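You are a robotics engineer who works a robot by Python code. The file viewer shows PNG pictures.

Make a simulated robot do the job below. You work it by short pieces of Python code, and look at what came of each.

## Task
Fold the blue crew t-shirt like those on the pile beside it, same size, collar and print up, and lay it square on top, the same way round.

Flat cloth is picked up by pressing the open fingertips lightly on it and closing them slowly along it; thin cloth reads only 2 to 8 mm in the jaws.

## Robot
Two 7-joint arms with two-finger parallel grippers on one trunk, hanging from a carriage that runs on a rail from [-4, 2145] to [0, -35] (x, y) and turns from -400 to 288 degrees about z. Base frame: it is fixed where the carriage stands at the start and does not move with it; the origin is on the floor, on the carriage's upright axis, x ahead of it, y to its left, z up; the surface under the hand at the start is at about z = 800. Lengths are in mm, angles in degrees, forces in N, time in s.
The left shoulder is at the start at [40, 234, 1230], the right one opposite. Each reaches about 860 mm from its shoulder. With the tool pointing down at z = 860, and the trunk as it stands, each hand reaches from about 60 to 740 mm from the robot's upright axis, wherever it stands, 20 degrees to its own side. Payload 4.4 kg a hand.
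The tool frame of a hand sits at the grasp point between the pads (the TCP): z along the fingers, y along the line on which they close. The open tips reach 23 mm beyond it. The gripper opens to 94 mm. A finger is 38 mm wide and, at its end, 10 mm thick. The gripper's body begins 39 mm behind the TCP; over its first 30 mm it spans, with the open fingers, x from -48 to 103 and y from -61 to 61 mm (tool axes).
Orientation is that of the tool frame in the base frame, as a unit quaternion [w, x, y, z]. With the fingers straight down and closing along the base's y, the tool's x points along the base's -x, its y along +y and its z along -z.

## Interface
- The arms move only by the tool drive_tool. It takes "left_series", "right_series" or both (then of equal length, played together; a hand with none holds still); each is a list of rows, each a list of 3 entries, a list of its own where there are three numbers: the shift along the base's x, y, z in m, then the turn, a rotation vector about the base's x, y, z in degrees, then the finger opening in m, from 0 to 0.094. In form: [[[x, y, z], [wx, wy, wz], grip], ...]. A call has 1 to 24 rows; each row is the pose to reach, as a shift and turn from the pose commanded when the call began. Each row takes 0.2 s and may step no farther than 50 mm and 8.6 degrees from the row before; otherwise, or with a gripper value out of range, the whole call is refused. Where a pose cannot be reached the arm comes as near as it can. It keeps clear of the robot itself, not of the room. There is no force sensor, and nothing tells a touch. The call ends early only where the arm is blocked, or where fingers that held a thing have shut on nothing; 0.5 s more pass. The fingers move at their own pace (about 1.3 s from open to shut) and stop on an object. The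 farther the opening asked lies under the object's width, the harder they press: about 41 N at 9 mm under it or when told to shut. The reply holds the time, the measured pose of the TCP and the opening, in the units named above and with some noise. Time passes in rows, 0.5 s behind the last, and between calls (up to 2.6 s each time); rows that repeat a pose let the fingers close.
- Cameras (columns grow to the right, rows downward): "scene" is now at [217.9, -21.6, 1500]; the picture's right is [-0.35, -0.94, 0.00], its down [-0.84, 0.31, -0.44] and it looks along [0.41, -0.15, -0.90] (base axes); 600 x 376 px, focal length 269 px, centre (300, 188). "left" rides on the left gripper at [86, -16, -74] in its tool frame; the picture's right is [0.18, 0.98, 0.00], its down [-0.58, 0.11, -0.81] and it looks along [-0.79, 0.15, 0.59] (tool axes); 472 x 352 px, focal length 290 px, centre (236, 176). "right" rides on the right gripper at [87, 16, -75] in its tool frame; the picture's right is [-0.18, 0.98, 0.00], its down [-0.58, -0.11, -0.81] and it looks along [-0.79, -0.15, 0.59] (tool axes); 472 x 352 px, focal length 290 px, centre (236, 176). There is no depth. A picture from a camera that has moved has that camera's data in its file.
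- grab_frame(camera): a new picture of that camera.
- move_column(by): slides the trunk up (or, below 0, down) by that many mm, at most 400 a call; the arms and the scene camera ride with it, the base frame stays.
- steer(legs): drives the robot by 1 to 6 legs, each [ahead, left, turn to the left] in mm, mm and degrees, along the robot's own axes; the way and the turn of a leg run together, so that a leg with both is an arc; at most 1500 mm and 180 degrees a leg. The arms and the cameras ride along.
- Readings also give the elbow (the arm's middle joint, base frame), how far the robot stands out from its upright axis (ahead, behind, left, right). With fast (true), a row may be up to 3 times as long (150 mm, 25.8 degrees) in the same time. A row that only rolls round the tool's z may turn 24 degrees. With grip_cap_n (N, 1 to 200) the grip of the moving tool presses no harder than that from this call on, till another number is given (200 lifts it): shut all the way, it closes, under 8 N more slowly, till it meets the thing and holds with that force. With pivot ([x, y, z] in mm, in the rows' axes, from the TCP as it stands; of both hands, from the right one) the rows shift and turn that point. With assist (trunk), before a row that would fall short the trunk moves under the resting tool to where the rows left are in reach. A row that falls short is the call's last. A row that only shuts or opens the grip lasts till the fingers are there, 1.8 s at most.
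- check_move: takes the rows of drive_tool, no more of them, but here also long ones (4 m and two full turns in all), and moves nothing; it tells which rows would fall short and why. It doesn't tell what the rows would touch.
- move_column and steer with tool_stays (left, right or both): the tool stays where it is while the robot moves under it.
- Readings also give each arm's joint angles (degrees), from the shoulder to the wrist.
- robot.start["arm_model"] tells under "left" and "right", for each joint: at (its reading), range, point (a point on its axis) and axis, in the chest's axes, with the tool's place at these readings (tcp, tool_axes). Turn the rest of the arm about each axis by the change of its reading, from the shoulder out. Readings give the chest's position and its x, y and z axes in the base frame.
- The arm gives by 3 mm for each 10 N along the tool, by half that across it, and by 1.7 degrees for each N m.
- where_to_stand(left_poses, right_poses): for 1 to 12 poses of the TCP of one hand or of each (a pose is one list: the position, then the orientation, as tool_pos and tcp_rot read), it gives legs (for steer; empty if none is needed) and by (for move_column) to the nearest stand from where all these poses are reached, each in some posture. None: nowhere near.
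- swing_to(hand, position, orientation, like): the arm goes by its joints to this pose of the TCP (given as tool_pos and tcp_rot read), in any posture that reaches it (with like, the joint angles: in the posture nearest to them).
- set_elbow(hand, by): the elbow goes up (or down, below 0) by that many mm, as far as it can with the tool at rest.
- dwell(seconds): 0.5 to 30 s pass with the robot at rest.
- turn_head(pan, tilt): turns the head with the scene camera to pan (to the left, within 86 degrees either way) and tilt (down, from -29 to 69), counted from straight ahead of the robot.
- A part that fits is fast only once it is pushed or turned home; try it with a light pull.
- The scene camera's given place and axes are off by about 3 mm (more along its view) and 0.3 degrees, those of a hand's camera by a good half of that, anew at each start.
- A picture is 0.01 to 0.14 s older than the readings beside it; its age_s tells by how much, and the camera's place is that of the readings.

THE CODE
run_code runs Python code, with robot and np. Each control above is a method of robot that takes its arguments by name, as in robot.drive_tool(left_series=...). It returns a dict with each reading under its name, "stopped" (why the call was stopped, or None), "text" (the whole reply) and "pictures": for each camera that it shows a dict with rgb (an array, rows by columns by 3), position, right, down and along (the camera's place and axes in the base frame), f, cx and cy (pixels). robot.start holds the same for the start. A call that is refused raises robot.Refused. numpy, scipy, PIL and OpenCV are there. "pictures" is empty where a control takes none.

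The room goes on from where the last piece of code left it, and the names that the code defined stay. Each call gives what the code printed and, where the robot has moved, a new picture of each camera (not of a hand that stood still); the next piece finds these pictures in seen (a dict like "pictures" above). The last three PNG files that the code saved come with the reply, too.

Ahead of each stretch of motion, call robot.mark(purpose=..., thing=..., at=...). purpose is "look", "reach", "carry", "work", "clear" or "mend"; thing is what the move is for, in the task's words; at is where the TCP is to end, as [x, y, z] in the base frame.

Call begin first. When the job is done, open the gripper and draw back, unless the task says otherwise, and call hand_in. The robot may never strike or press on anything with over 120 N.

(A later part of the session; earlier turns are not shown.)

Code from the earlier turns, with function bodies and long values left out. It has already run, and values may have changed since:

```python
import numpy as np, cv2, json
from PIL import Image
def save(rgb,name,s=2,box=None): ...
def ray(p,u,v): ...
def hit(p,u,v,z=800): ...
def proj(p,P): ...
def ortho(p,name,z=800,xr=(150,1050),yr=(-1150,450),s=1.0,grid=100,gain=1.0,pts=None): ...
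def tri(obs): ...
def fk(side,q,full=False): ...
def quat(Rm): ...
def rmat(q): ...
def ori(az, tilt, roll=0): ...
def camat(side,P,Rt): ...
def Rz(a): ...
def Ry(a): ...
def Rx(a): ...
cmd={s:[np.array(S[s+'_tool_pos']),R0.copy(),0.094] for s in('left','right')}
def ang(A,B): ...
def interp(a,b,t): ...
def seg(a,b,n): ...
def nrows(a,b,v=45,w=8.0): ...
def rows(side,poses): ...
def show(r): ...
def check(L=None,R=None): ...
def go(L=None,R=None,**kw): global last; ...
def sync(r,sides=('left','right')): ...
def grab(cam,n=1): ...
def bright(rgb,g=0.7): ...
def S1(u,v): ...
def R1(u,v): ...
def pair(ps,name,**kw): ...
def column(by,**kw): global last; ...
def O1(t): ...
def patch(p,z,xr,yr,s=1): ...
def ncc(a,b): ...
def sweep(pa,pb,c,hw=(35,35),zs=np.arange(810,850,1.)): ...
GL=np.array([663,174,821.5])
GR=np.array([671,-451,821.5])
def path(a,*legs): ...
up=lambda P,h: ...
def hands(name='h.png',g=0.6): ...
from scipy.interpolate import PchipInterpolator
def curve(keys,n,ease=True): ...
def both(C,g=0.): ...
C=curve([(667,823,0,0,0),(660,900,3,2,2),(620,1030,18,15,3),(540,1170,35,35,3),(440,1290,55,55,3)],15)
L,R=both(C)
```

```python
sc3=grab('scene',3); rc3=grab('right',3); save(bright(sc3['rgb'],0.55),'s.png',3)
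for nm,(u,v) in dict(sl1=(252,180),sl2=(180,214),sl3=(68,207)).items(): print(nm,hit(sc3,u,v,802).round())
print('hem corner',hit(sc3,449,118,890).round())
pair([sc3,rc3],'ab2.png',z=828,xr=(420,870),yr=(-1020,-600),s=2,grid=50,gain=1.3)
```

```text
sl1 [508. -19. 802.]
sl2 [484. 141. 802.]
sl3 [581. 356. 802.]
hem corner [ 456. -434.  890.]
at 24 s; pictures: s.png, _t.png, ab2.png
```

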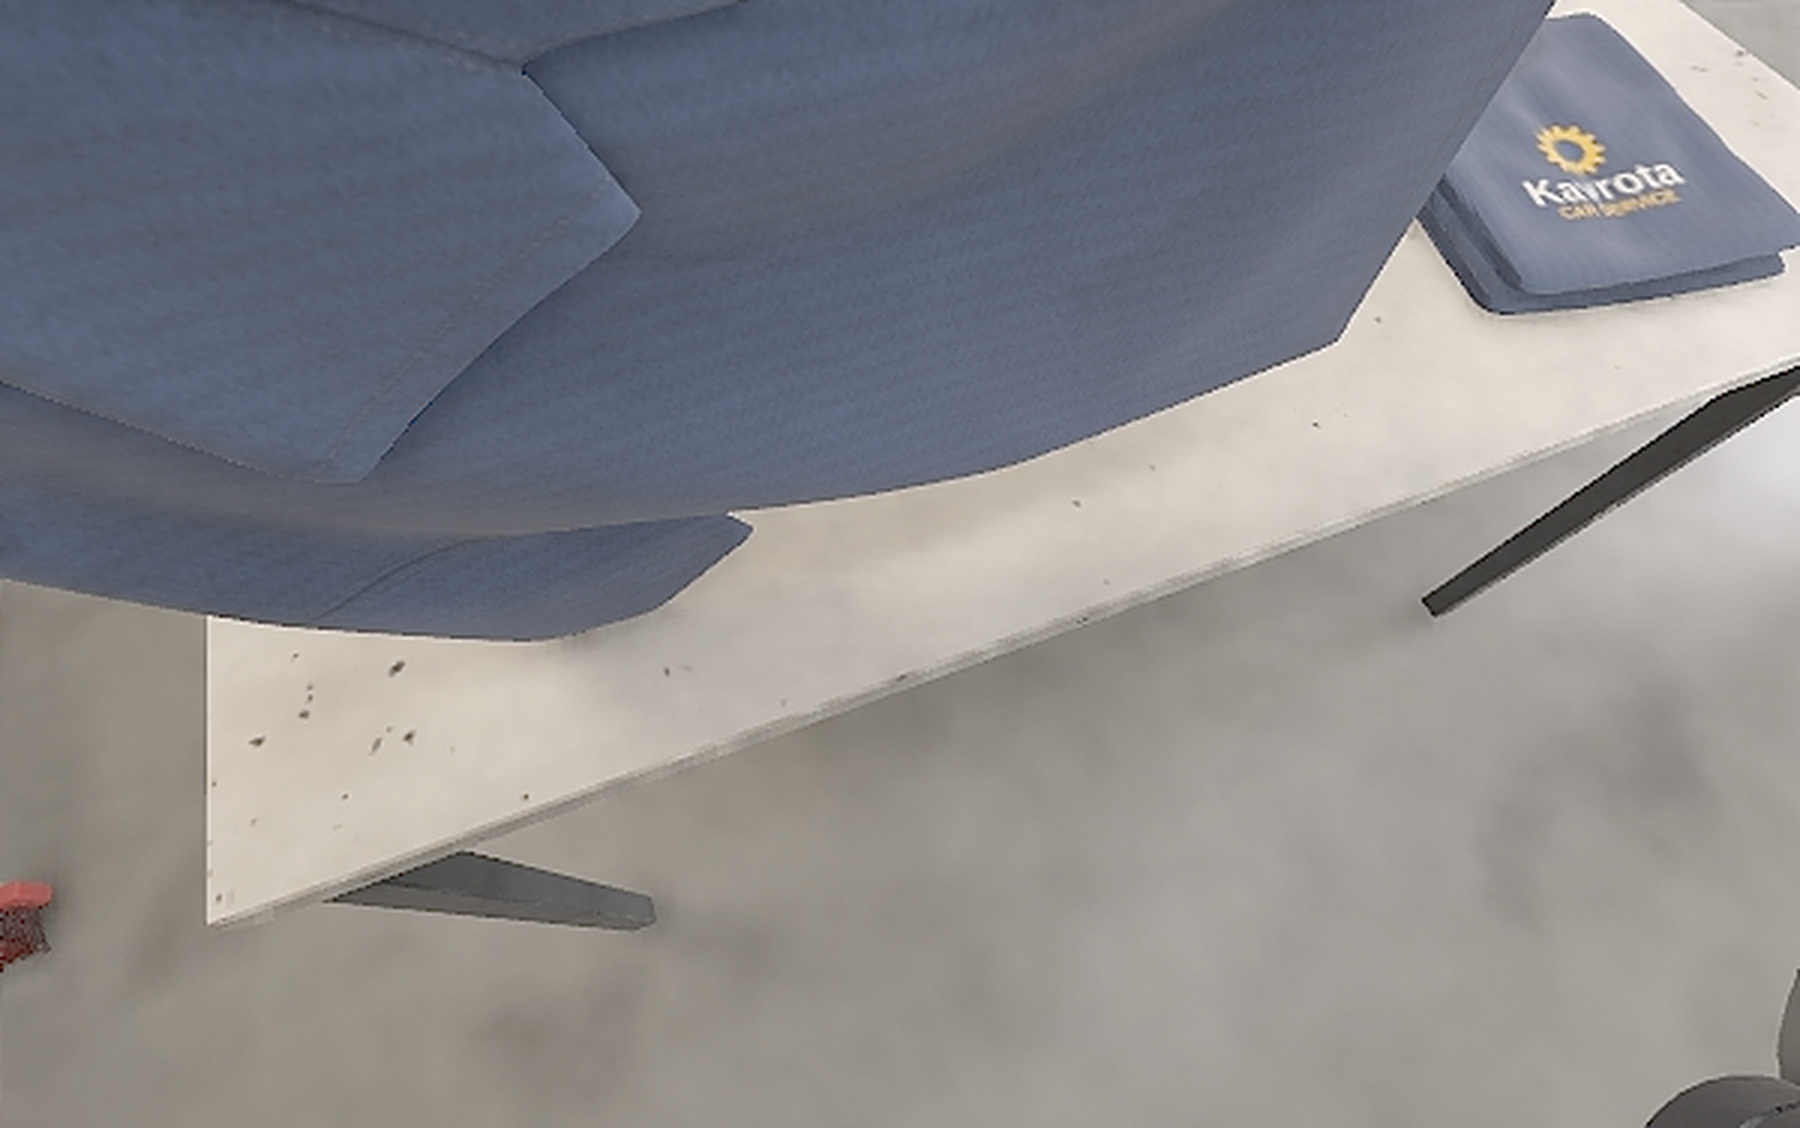

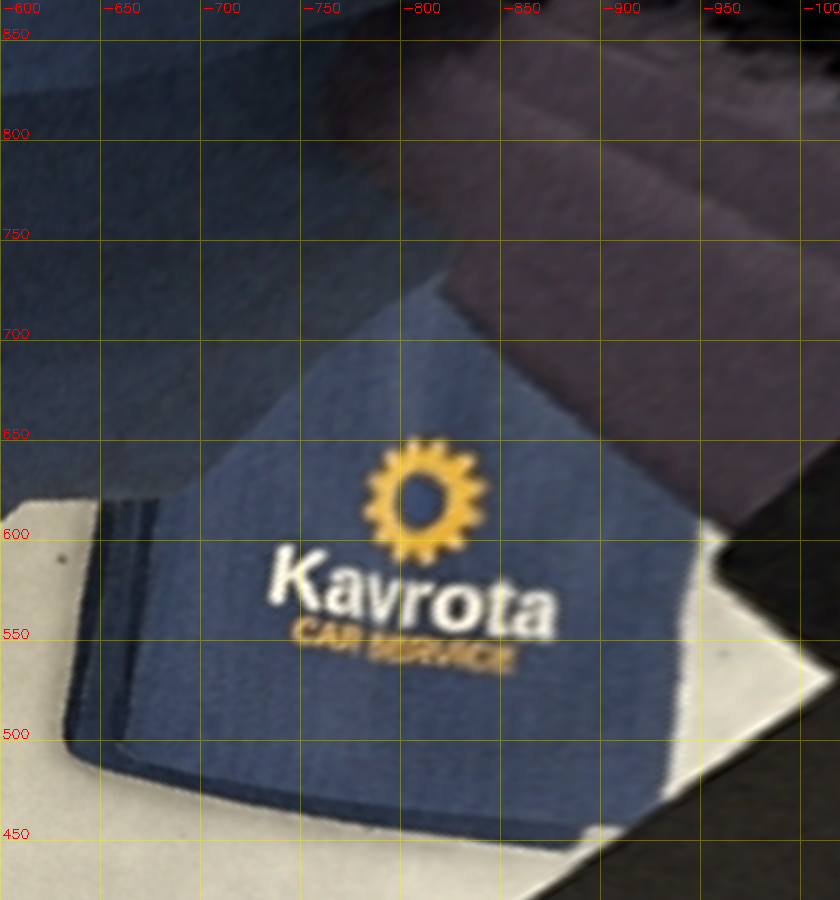

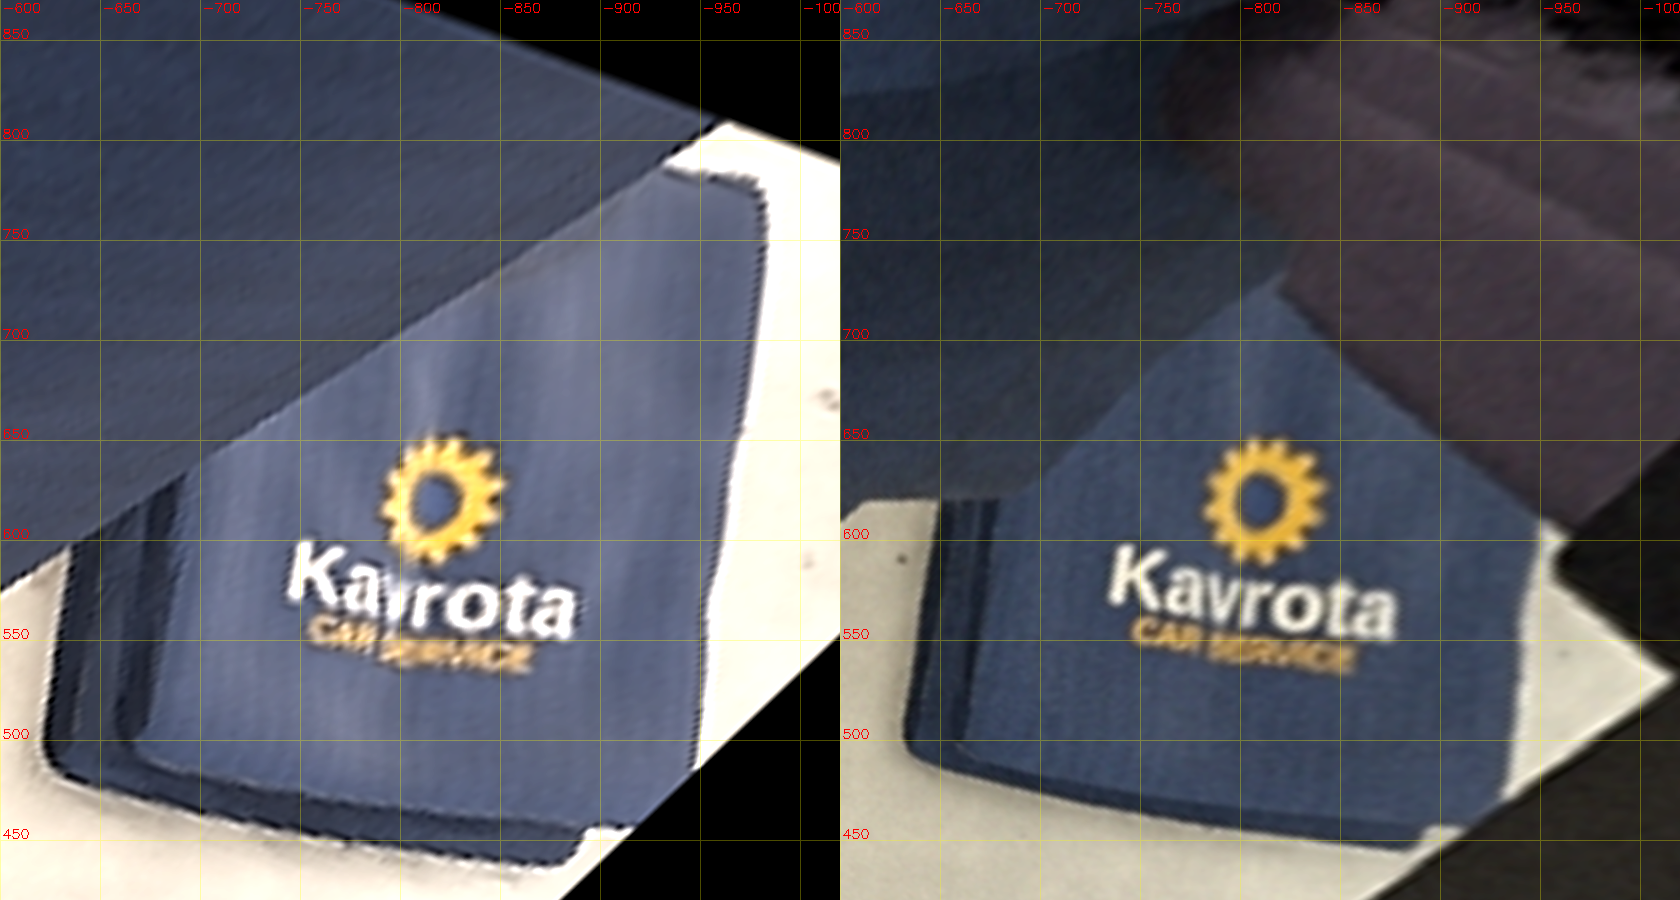

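```python
C1=curve([(440,1290,55,55,3),(385,1335,64,65,3),(335,1350,70,70,3),(315,1325,70,70,3),(315,1280,69,70,3)],8)
L,R=both(C1); check(L,R)
robot.mark(purpose='work',thing='blue crew t-shirt',at=[816,-384,845])
go(L,R)
sc=grab('scene',2); save(bright(sc['rgb'],0.55),'s.png',2)
```

```text
every row is in reach
left [310.2, 246.4, 1279.8] err [-0.8 -0.6 -0.2] rot err 0.3 grip 3.4 q [134.3, 60.3, -63.2, 138.1, 85.9, -102.1, -15.3] elb [180.0, 546.0, 1207.0]
right [318.8, -383.8, 1280.2] err [-0.2  0.2  0.2] rot err 0.3 grip 3.5 q [106.2, 79.6, -35.7, 131.2, 85.2, -97.0, 136.9] elb [115.0, -599.0, 1099.0]
t 25.7 stopped None base [-0.8, 2.2, 0.0] chest [-0.3, 0.0, 1050.4]
at 26 s; pictures: scene, right, left, s.png
```

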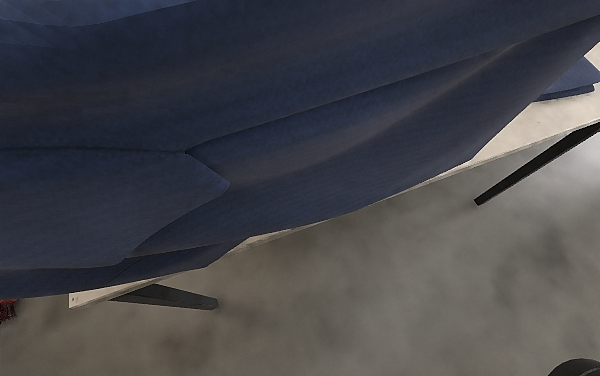

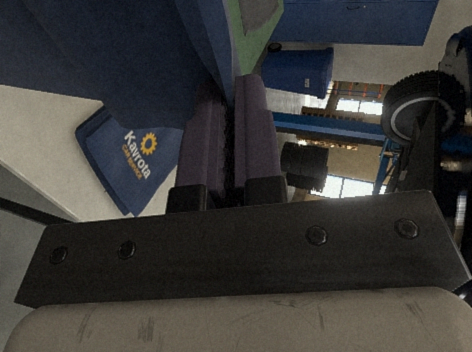

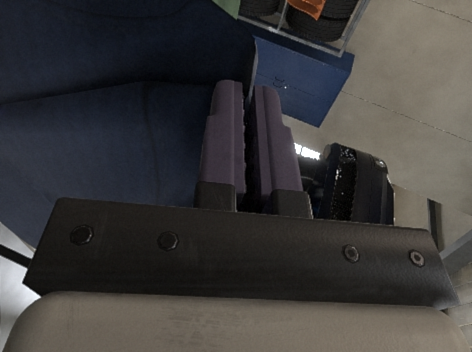

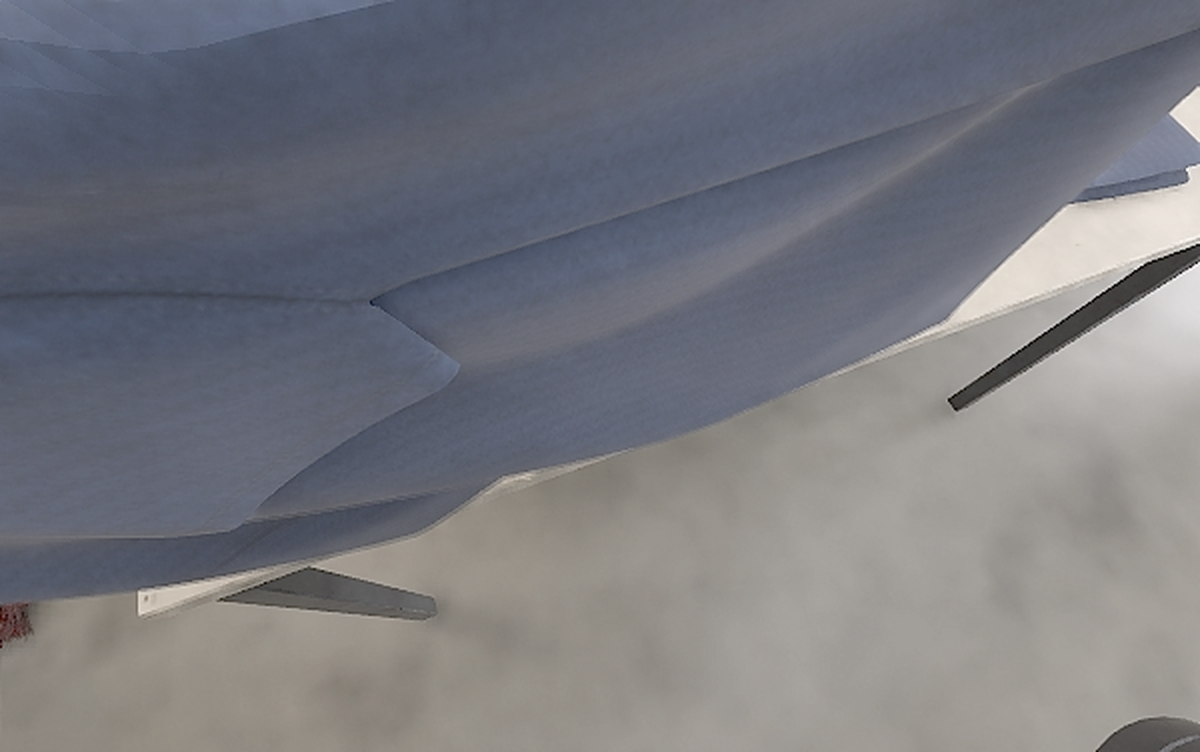

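```python
sc=grab('scene',4)
for P in ([335,135,756],[335,5,834],[335,20,890],[335,250,925],[372,135,800]):
    print(P,proj(sc,P).round(1))
save(bright(sc['rgb'],0.5),'s.png',7,(50,215,290,320))
print(hit(sc,210,266,800),hit(sc,150,283,800))
```

```text
[335, 135, 756] [205.2 287.6]
[335, 5, 834] [263.2 256.1]
[335, 20, 890] [249.9 252.1]
[335, 250, 925] [ 80.8 306.3]
[372, 135, 800] [193.8 265.7]
[360.670694   106.39644117 800.        ] [369.15572342 216.18159006 800.        ]
at 28 s; pictures: s.png
```

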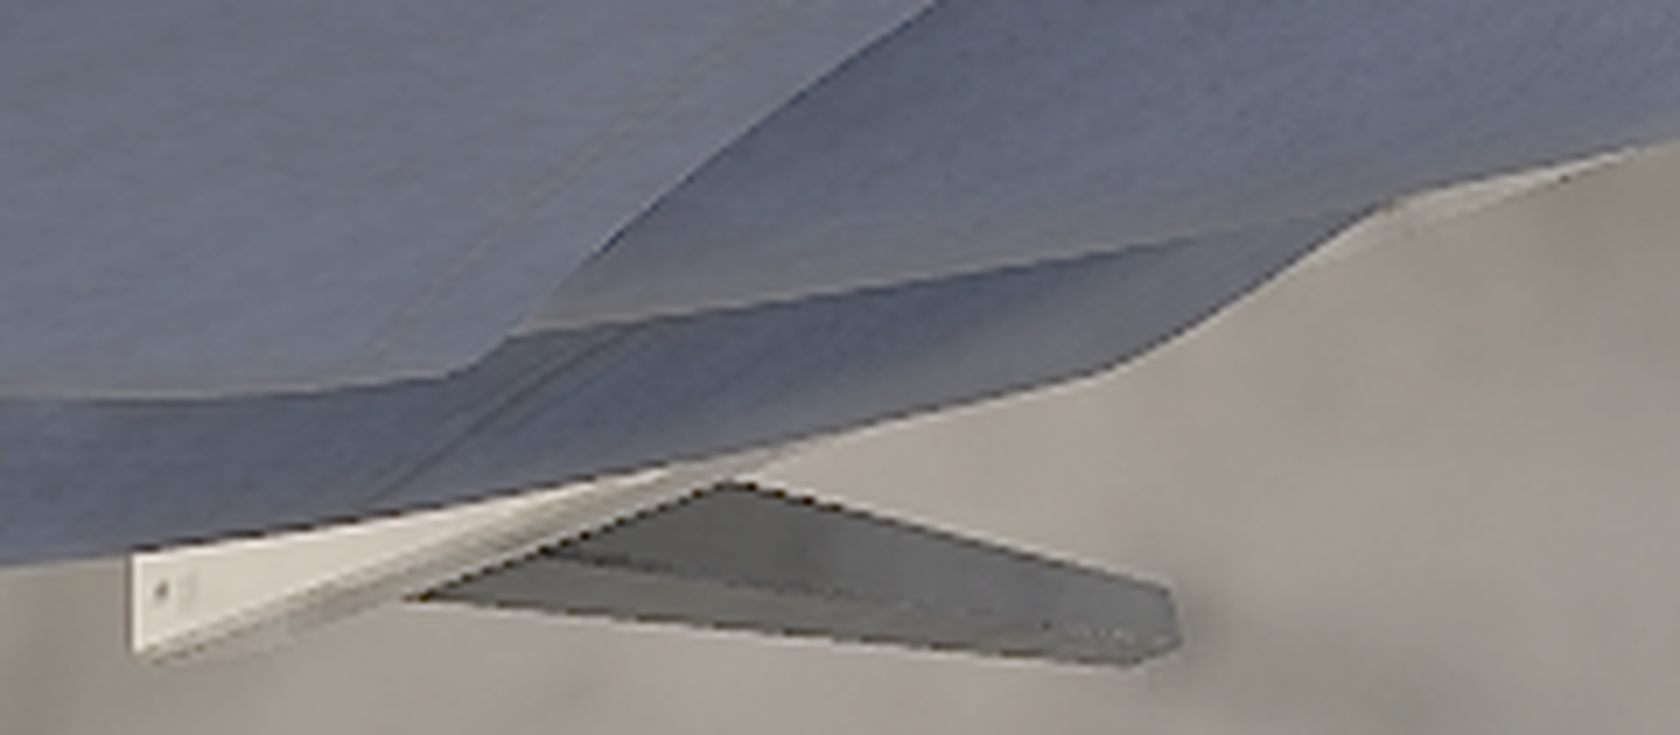

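```python
C2=curve([(315,1280,69,70,3),(365,1245,67,70,3),(440,1182,64,70,3),(620,1022,56,70,3),(755,900,51,70,3),(812,846,50,70,3)],22)
L,R=both(C2); check(L,R)
go(L,R); hands()
sc=grab('scene',2); save(bright(sc['rgb'],0.6),'s.png',3)
```

```text
every row is in reach
left [807.8, 246.9, 845.9] err [-0.2 -0.1 -0.1] rot err 0.4 grip 3.4 q [82.6, 26.5, -93.2, 54.7, 53.3, -39.7, -42.5] elb [386.0, 373.0, 1002.0]
right [815.5, -383.5, 845.5] err [-0.5  0.5 -0.5] rot err 0.4 grip 3.5 q [72.7, 30.8, -64.3, 42.5, 57.5, -40.5, 103.0] elb [364.9, -402.0, 961.0]
t 33.5 stopped None base [-0.8, 2.2, 0.0] chest [-0.3, -0.1, 1048.4]
at 34 s; pictures: scene, right, left, h.png, s.png
```

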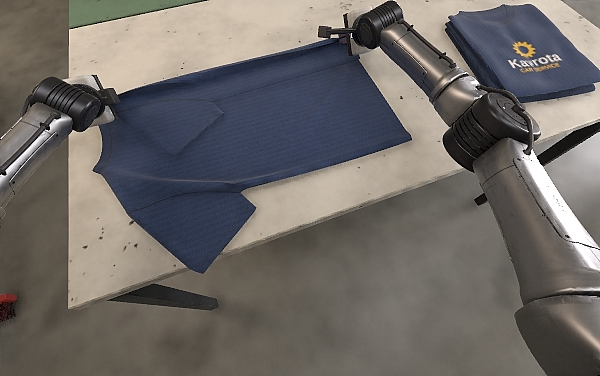

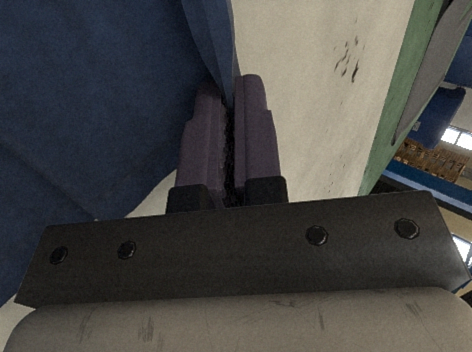

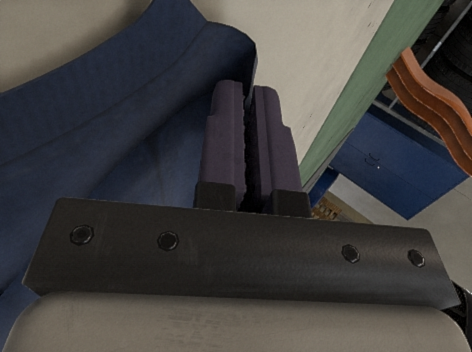

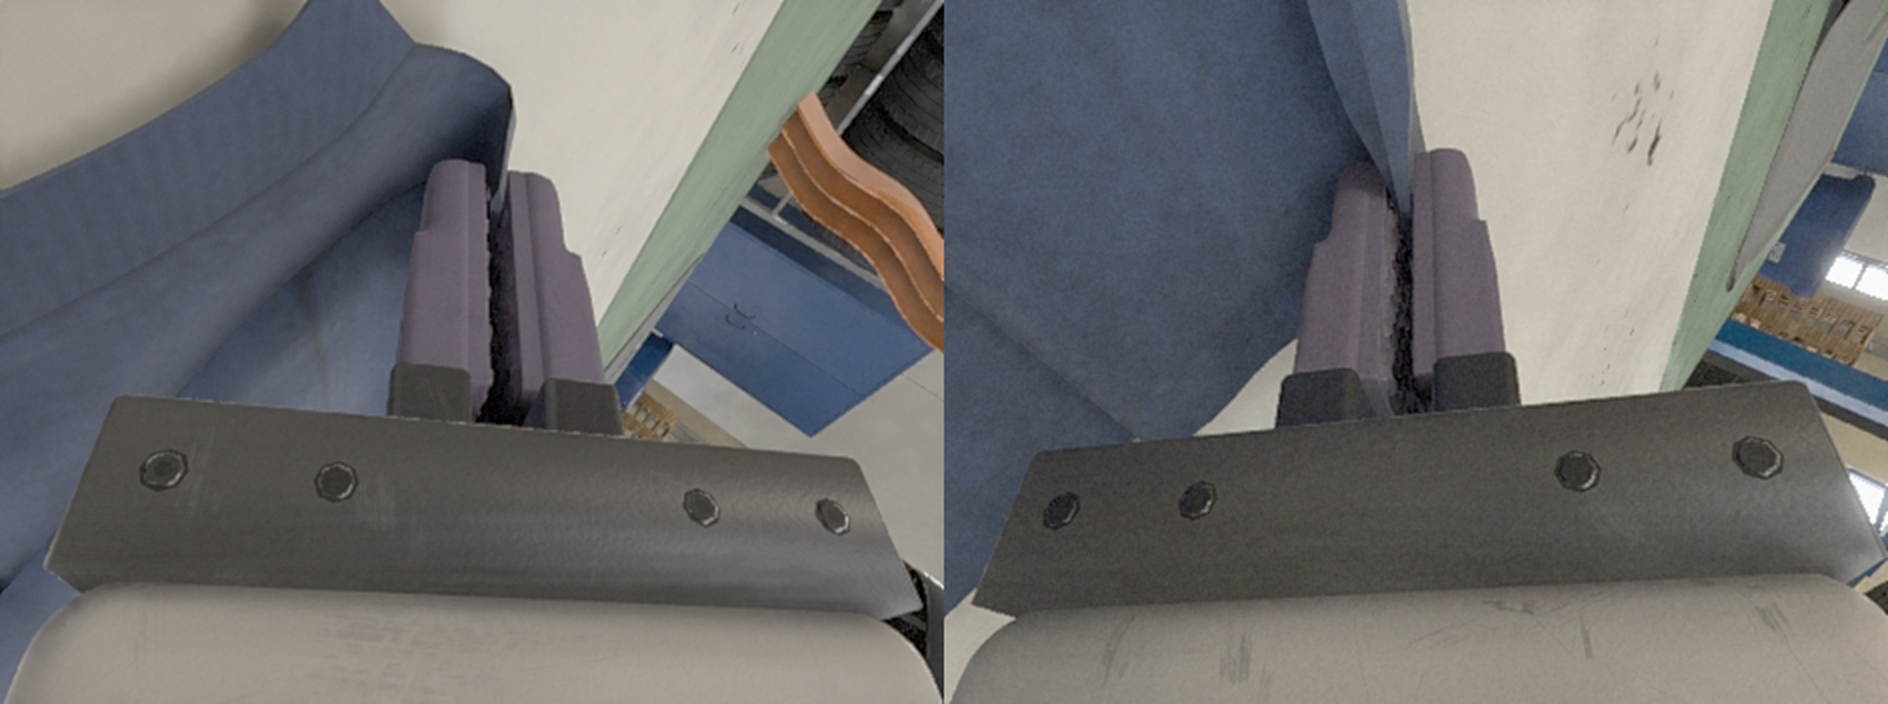

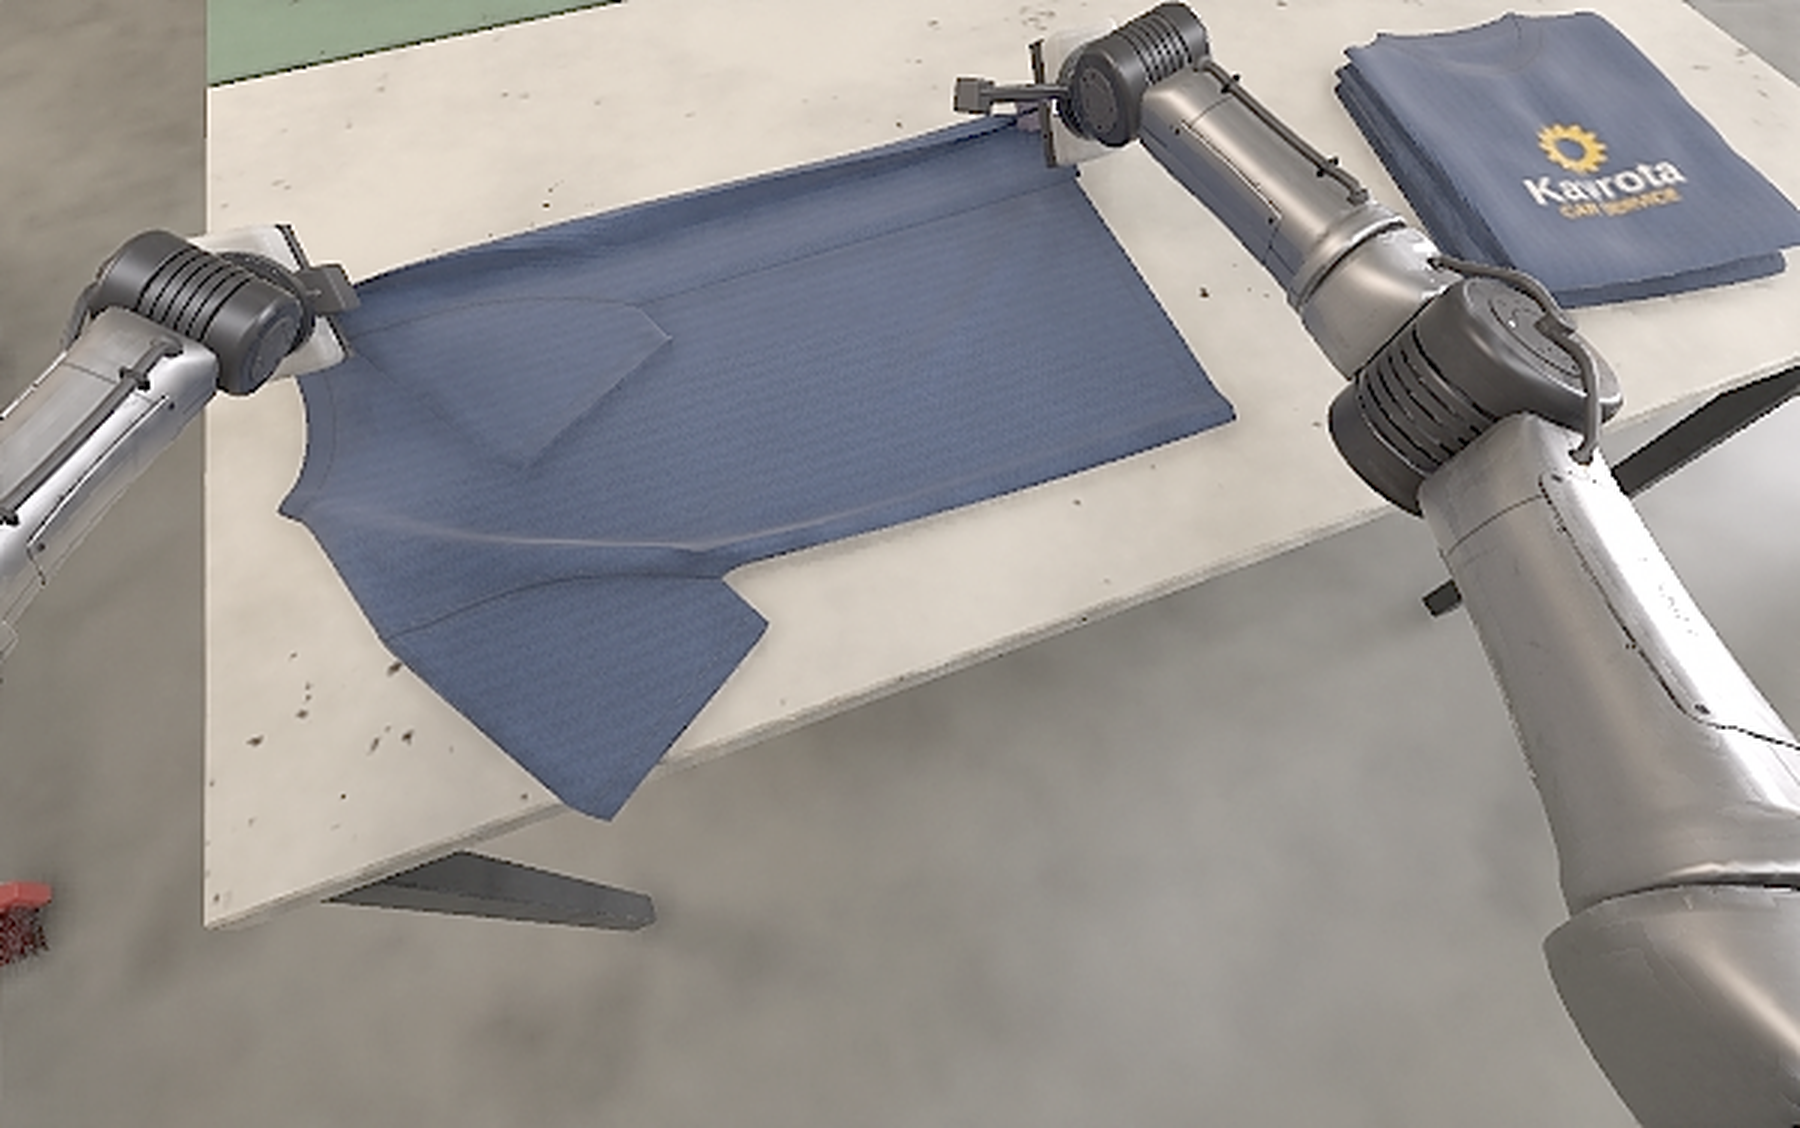

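```python
Ca=[(822,843,50,70,3),(828,843,50,70,2),(836,854,51,70,2),(838,875,52,70,2),(822,910,50,70,2),(785,935,45,70,2)]
gs=[0.0,0.03,0.03,0.03,0.03,0.035]
L=[];R=[]
for c,g in zip(Ca,gs):
    l,r_=both([c],g); L+=l; R+=r_
# the opening row on its own spot, so that the fingers are open before the hand rises
L.insert(1,[L[1][0],L[1][1],0.0]); R.insert(1,[R[1][0],R[1][1],0.0])
check(L,R)
robot.mark(purpose='clear',thing='blue crew t-shirt',at=list(R[-1][0]))
go(L,R); hands()
sc=grab('scene',3); ortho(sc,'o.png',z=803,xr=(300,950),yr=(-520,380),s=1.8,grid=50,gain=1.6);
```

```text
every row is in reach
left [780.4, 245.9, 934.8] err [-0.6 -0.1 -0.2] rot err 0.3 grip 35.4 q [90.0, 30.9, -90.2, 64.6, 60.7, -53.6, -46.6] elb [377.0, 400.0, 1050.0]
right [788.5, -382.8, 934.7] err [-0.5  0.2 -0.3] rot err 0.3 grip 34.6 q [79.6, 36.6, -65.8, 54.4, 60.1, -56.1, 107.2] elb [355.0, -435.0, 1005.0]
t 36.5 stopped None base [-0.8, 2.2, 0.0] chest [-0.4, -0.0, 1050.0]
at 37 s; pictures: scene, right, left, h.png, o.png
```

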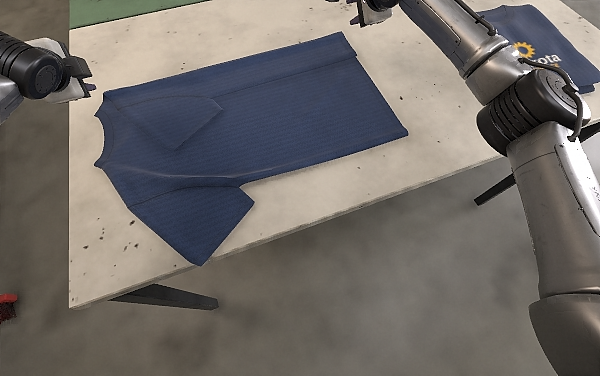

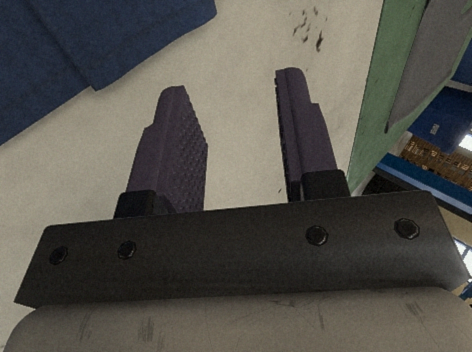

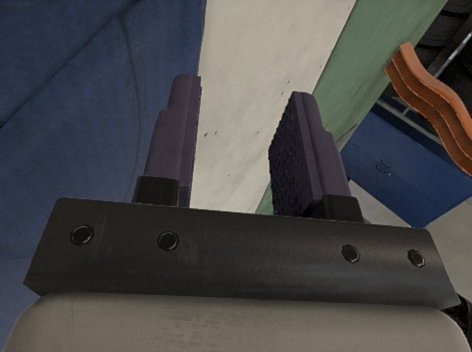

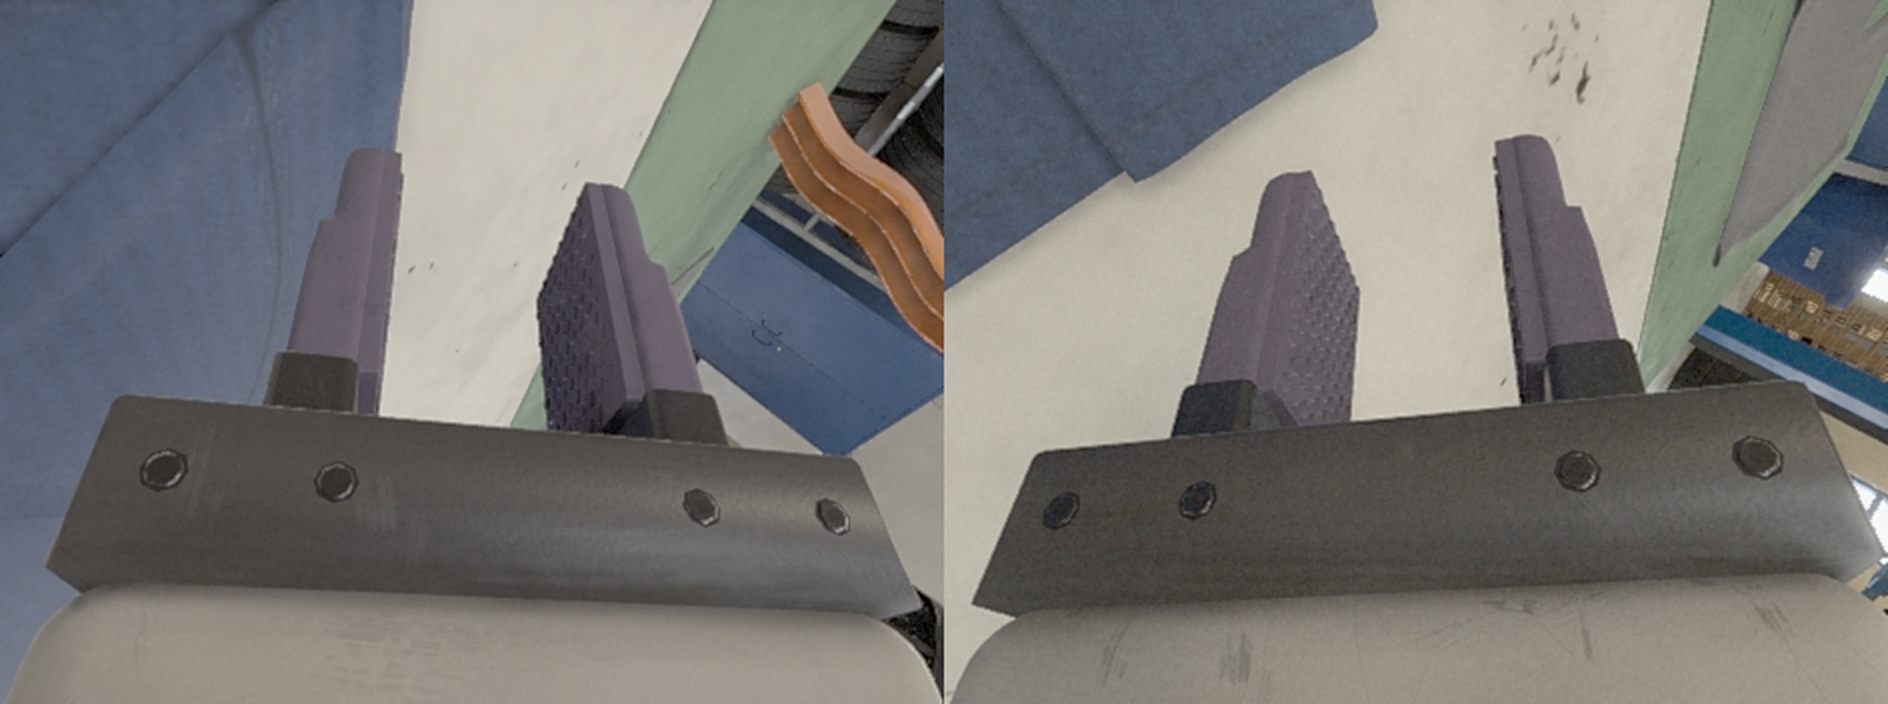

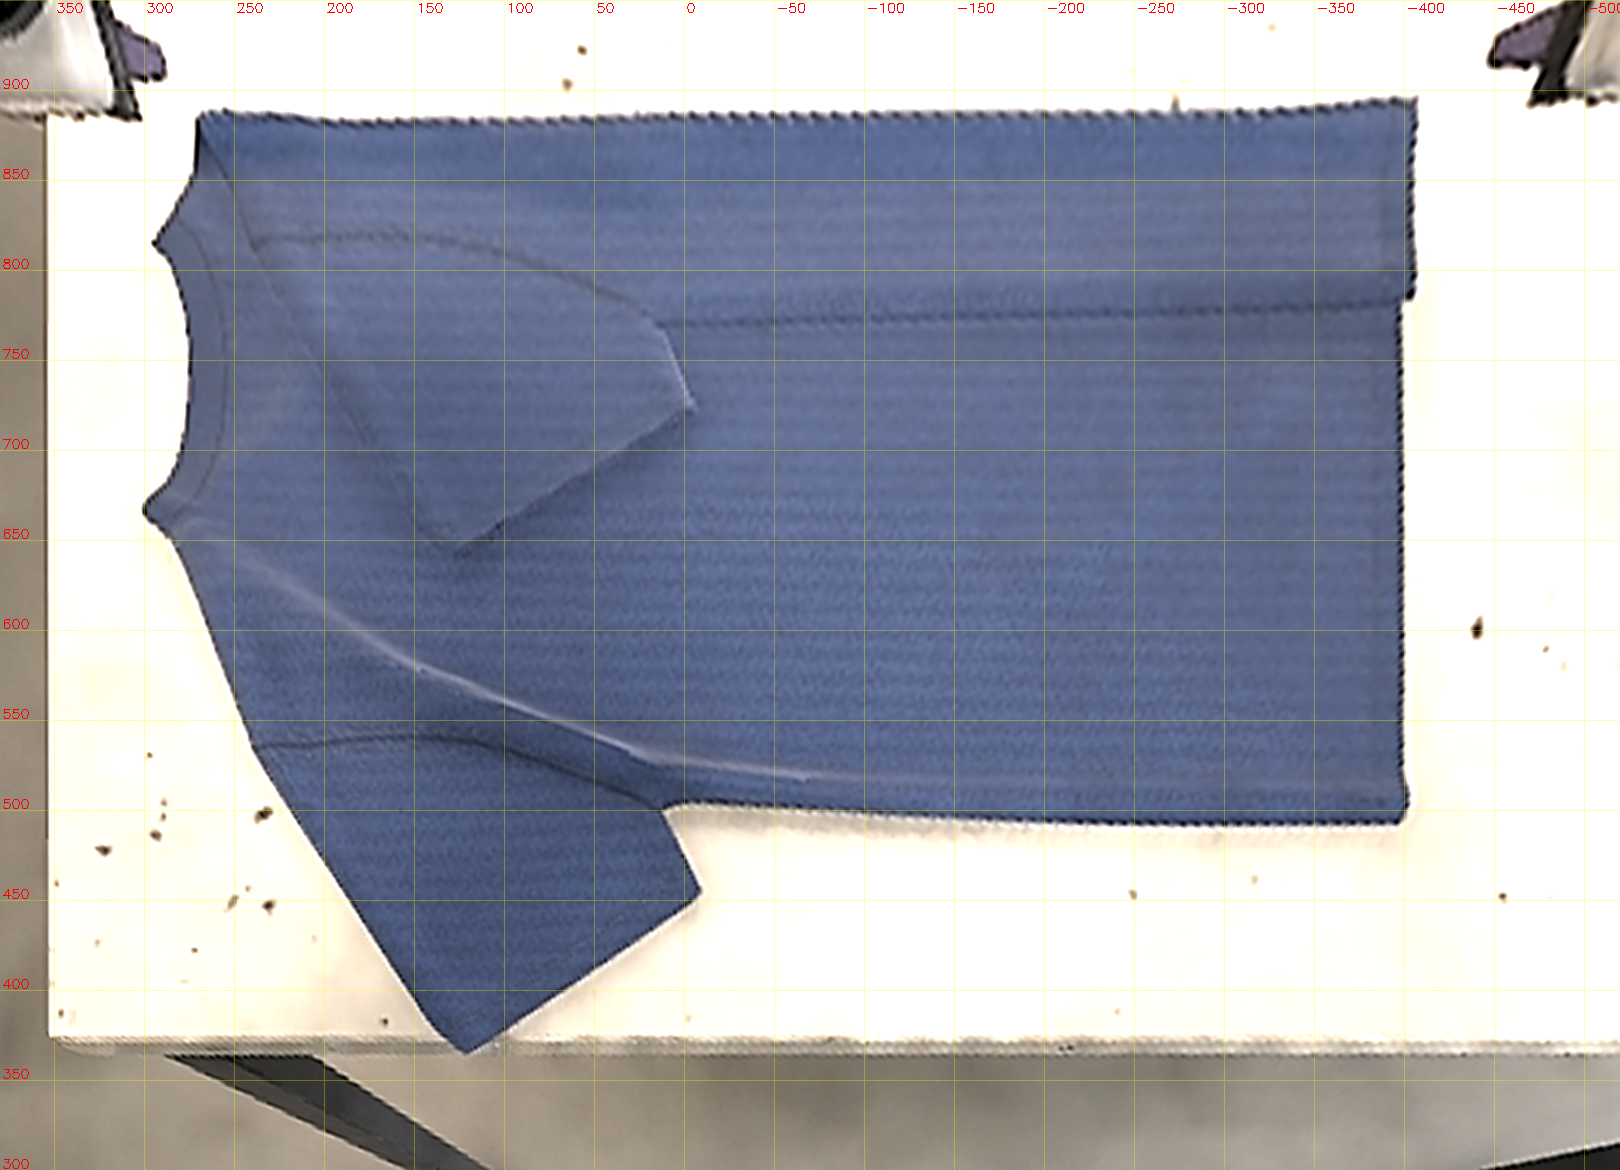

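```python
sc4=sc
GL=np.array([410,112,822.5]); GR=np.array([522,-375,823.]); g0=0.044
def arc3(a,b,c,n):
    # quadratic Bezier in position, slerp in orientation
    out=[]
    for i in range(n):
        t=(i+1)/n; p=interp(a,c,t); p[0]=(1-t)**2*np.array(a[0])+2*t*(1-t)*np.array(b)+t*t*np.array(c[0]); out.append(p)
    return out
La=[up(GL,30),O1(0),g0]; Ra=[up(GR,30),O1(0),g0]
L=arc3(cmd['left'],[540,160,935],La,11); R=arc3(cmd['right'],[610,-378,935],Ra,11)
for p in L+R: p[2]=g0
L+=path(La,([up(GL,8),O1(0),g0],1),([GL,O1(0),g0],2)); R+=path(Ra,([up(GR,8),O1(0),g0],1),([GR,O1(0),g0],2))
print(max(np.linalg.norm(a[0]-b[0]) for a,b in zip([cmd['left']]+L,L)))
check(L,R)
robot.mark(purpose='reach',thing='blue crew t-shirt',at=list(GR))
go(L,R); hands();
```

```text
45.560060290139525
every row is in reach
left [410.2, 111.8, 825.5] err [ 0.2 -0.2  3. ] rot err 0.2 grip 44.3 q [85.1, 36.7, -95.6, 122.4, 82.1, -84.8, -3.9] elb [357.0, 433.0, 1020.0]
right [522.5, -375.1, 826.0] err [ 0.5 -0.1  3. ] rot err 0.3 grip 43.4 q [68.9, 60.0, -71.3, 98.5, 79.5, -91.9, 126.6] elb [242.0, -544.0, 983.0]
t 39.6 stopped None base [-0.8, 2.2, 0.0] chest [0.4, -0.1, 1050.8]
at 40 s; pictures: scene, right, left, h.png
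```

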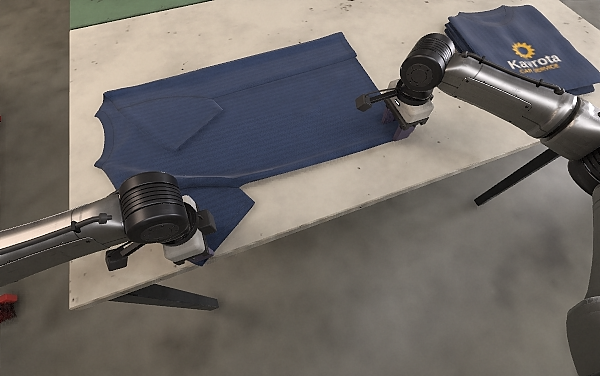

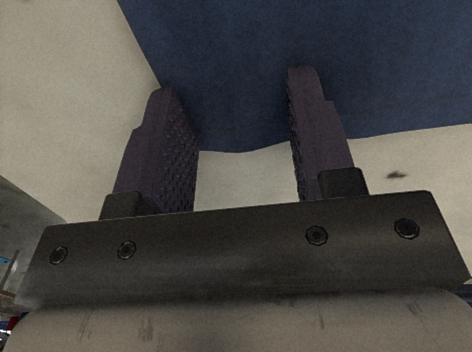

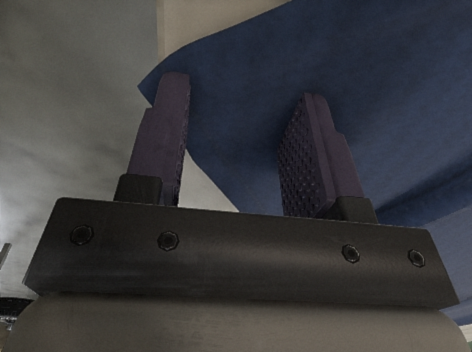

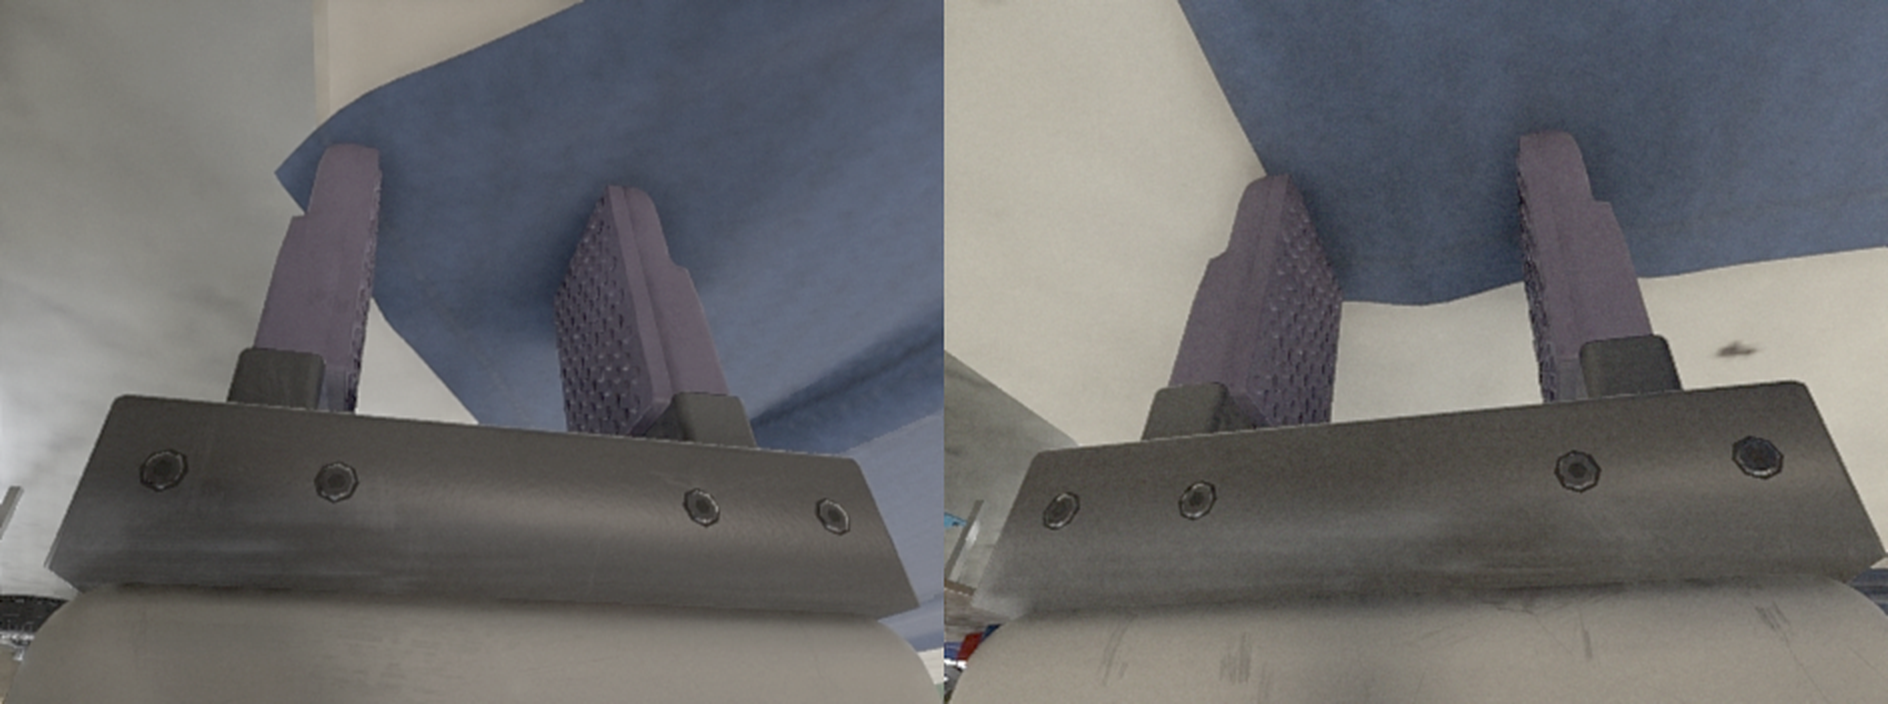

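```python
robot.mark(purpose='work',thing='blue crew t-shirt',at=list(GR))
L=path(cmd['left'],([GL,O1(0),0.0],5)); R=path(cmd['right'],([GR,O1(0),0.0],5))
go(L,R); hands();
sc=grab('scene',3); ortho(sc,'o.png',z=803,xr=(300,950),yr=(-520,380),s=1.5,grid=50,gain=1.6);
```

```text
left [411.4, 111.2, 825.6] err [ 1.4 -0.8  3.1] rot err 0.2 grip 3.5 q [85.0, 36.7, -95.5, 122.2, 82.2, -84.8, -4.1] elb [357.0, 433.0, 1020.0]
right [523.3, -375.2, 826.3] err [ 1.3 -0.2  3.3] rot err 0.2 grip 3.8 q [68.9, 59.9, -71.2, 98.4, 79.7, -91.9, 126.6] elb [243.0, -544.0, 983.0]
t 43.1 stopped None base [-0.8, 2.2, 0.0] chest [0.9, -0.1, 1050.4]
at 43 s; pictures: scene, right, left, h.png, o.png
```

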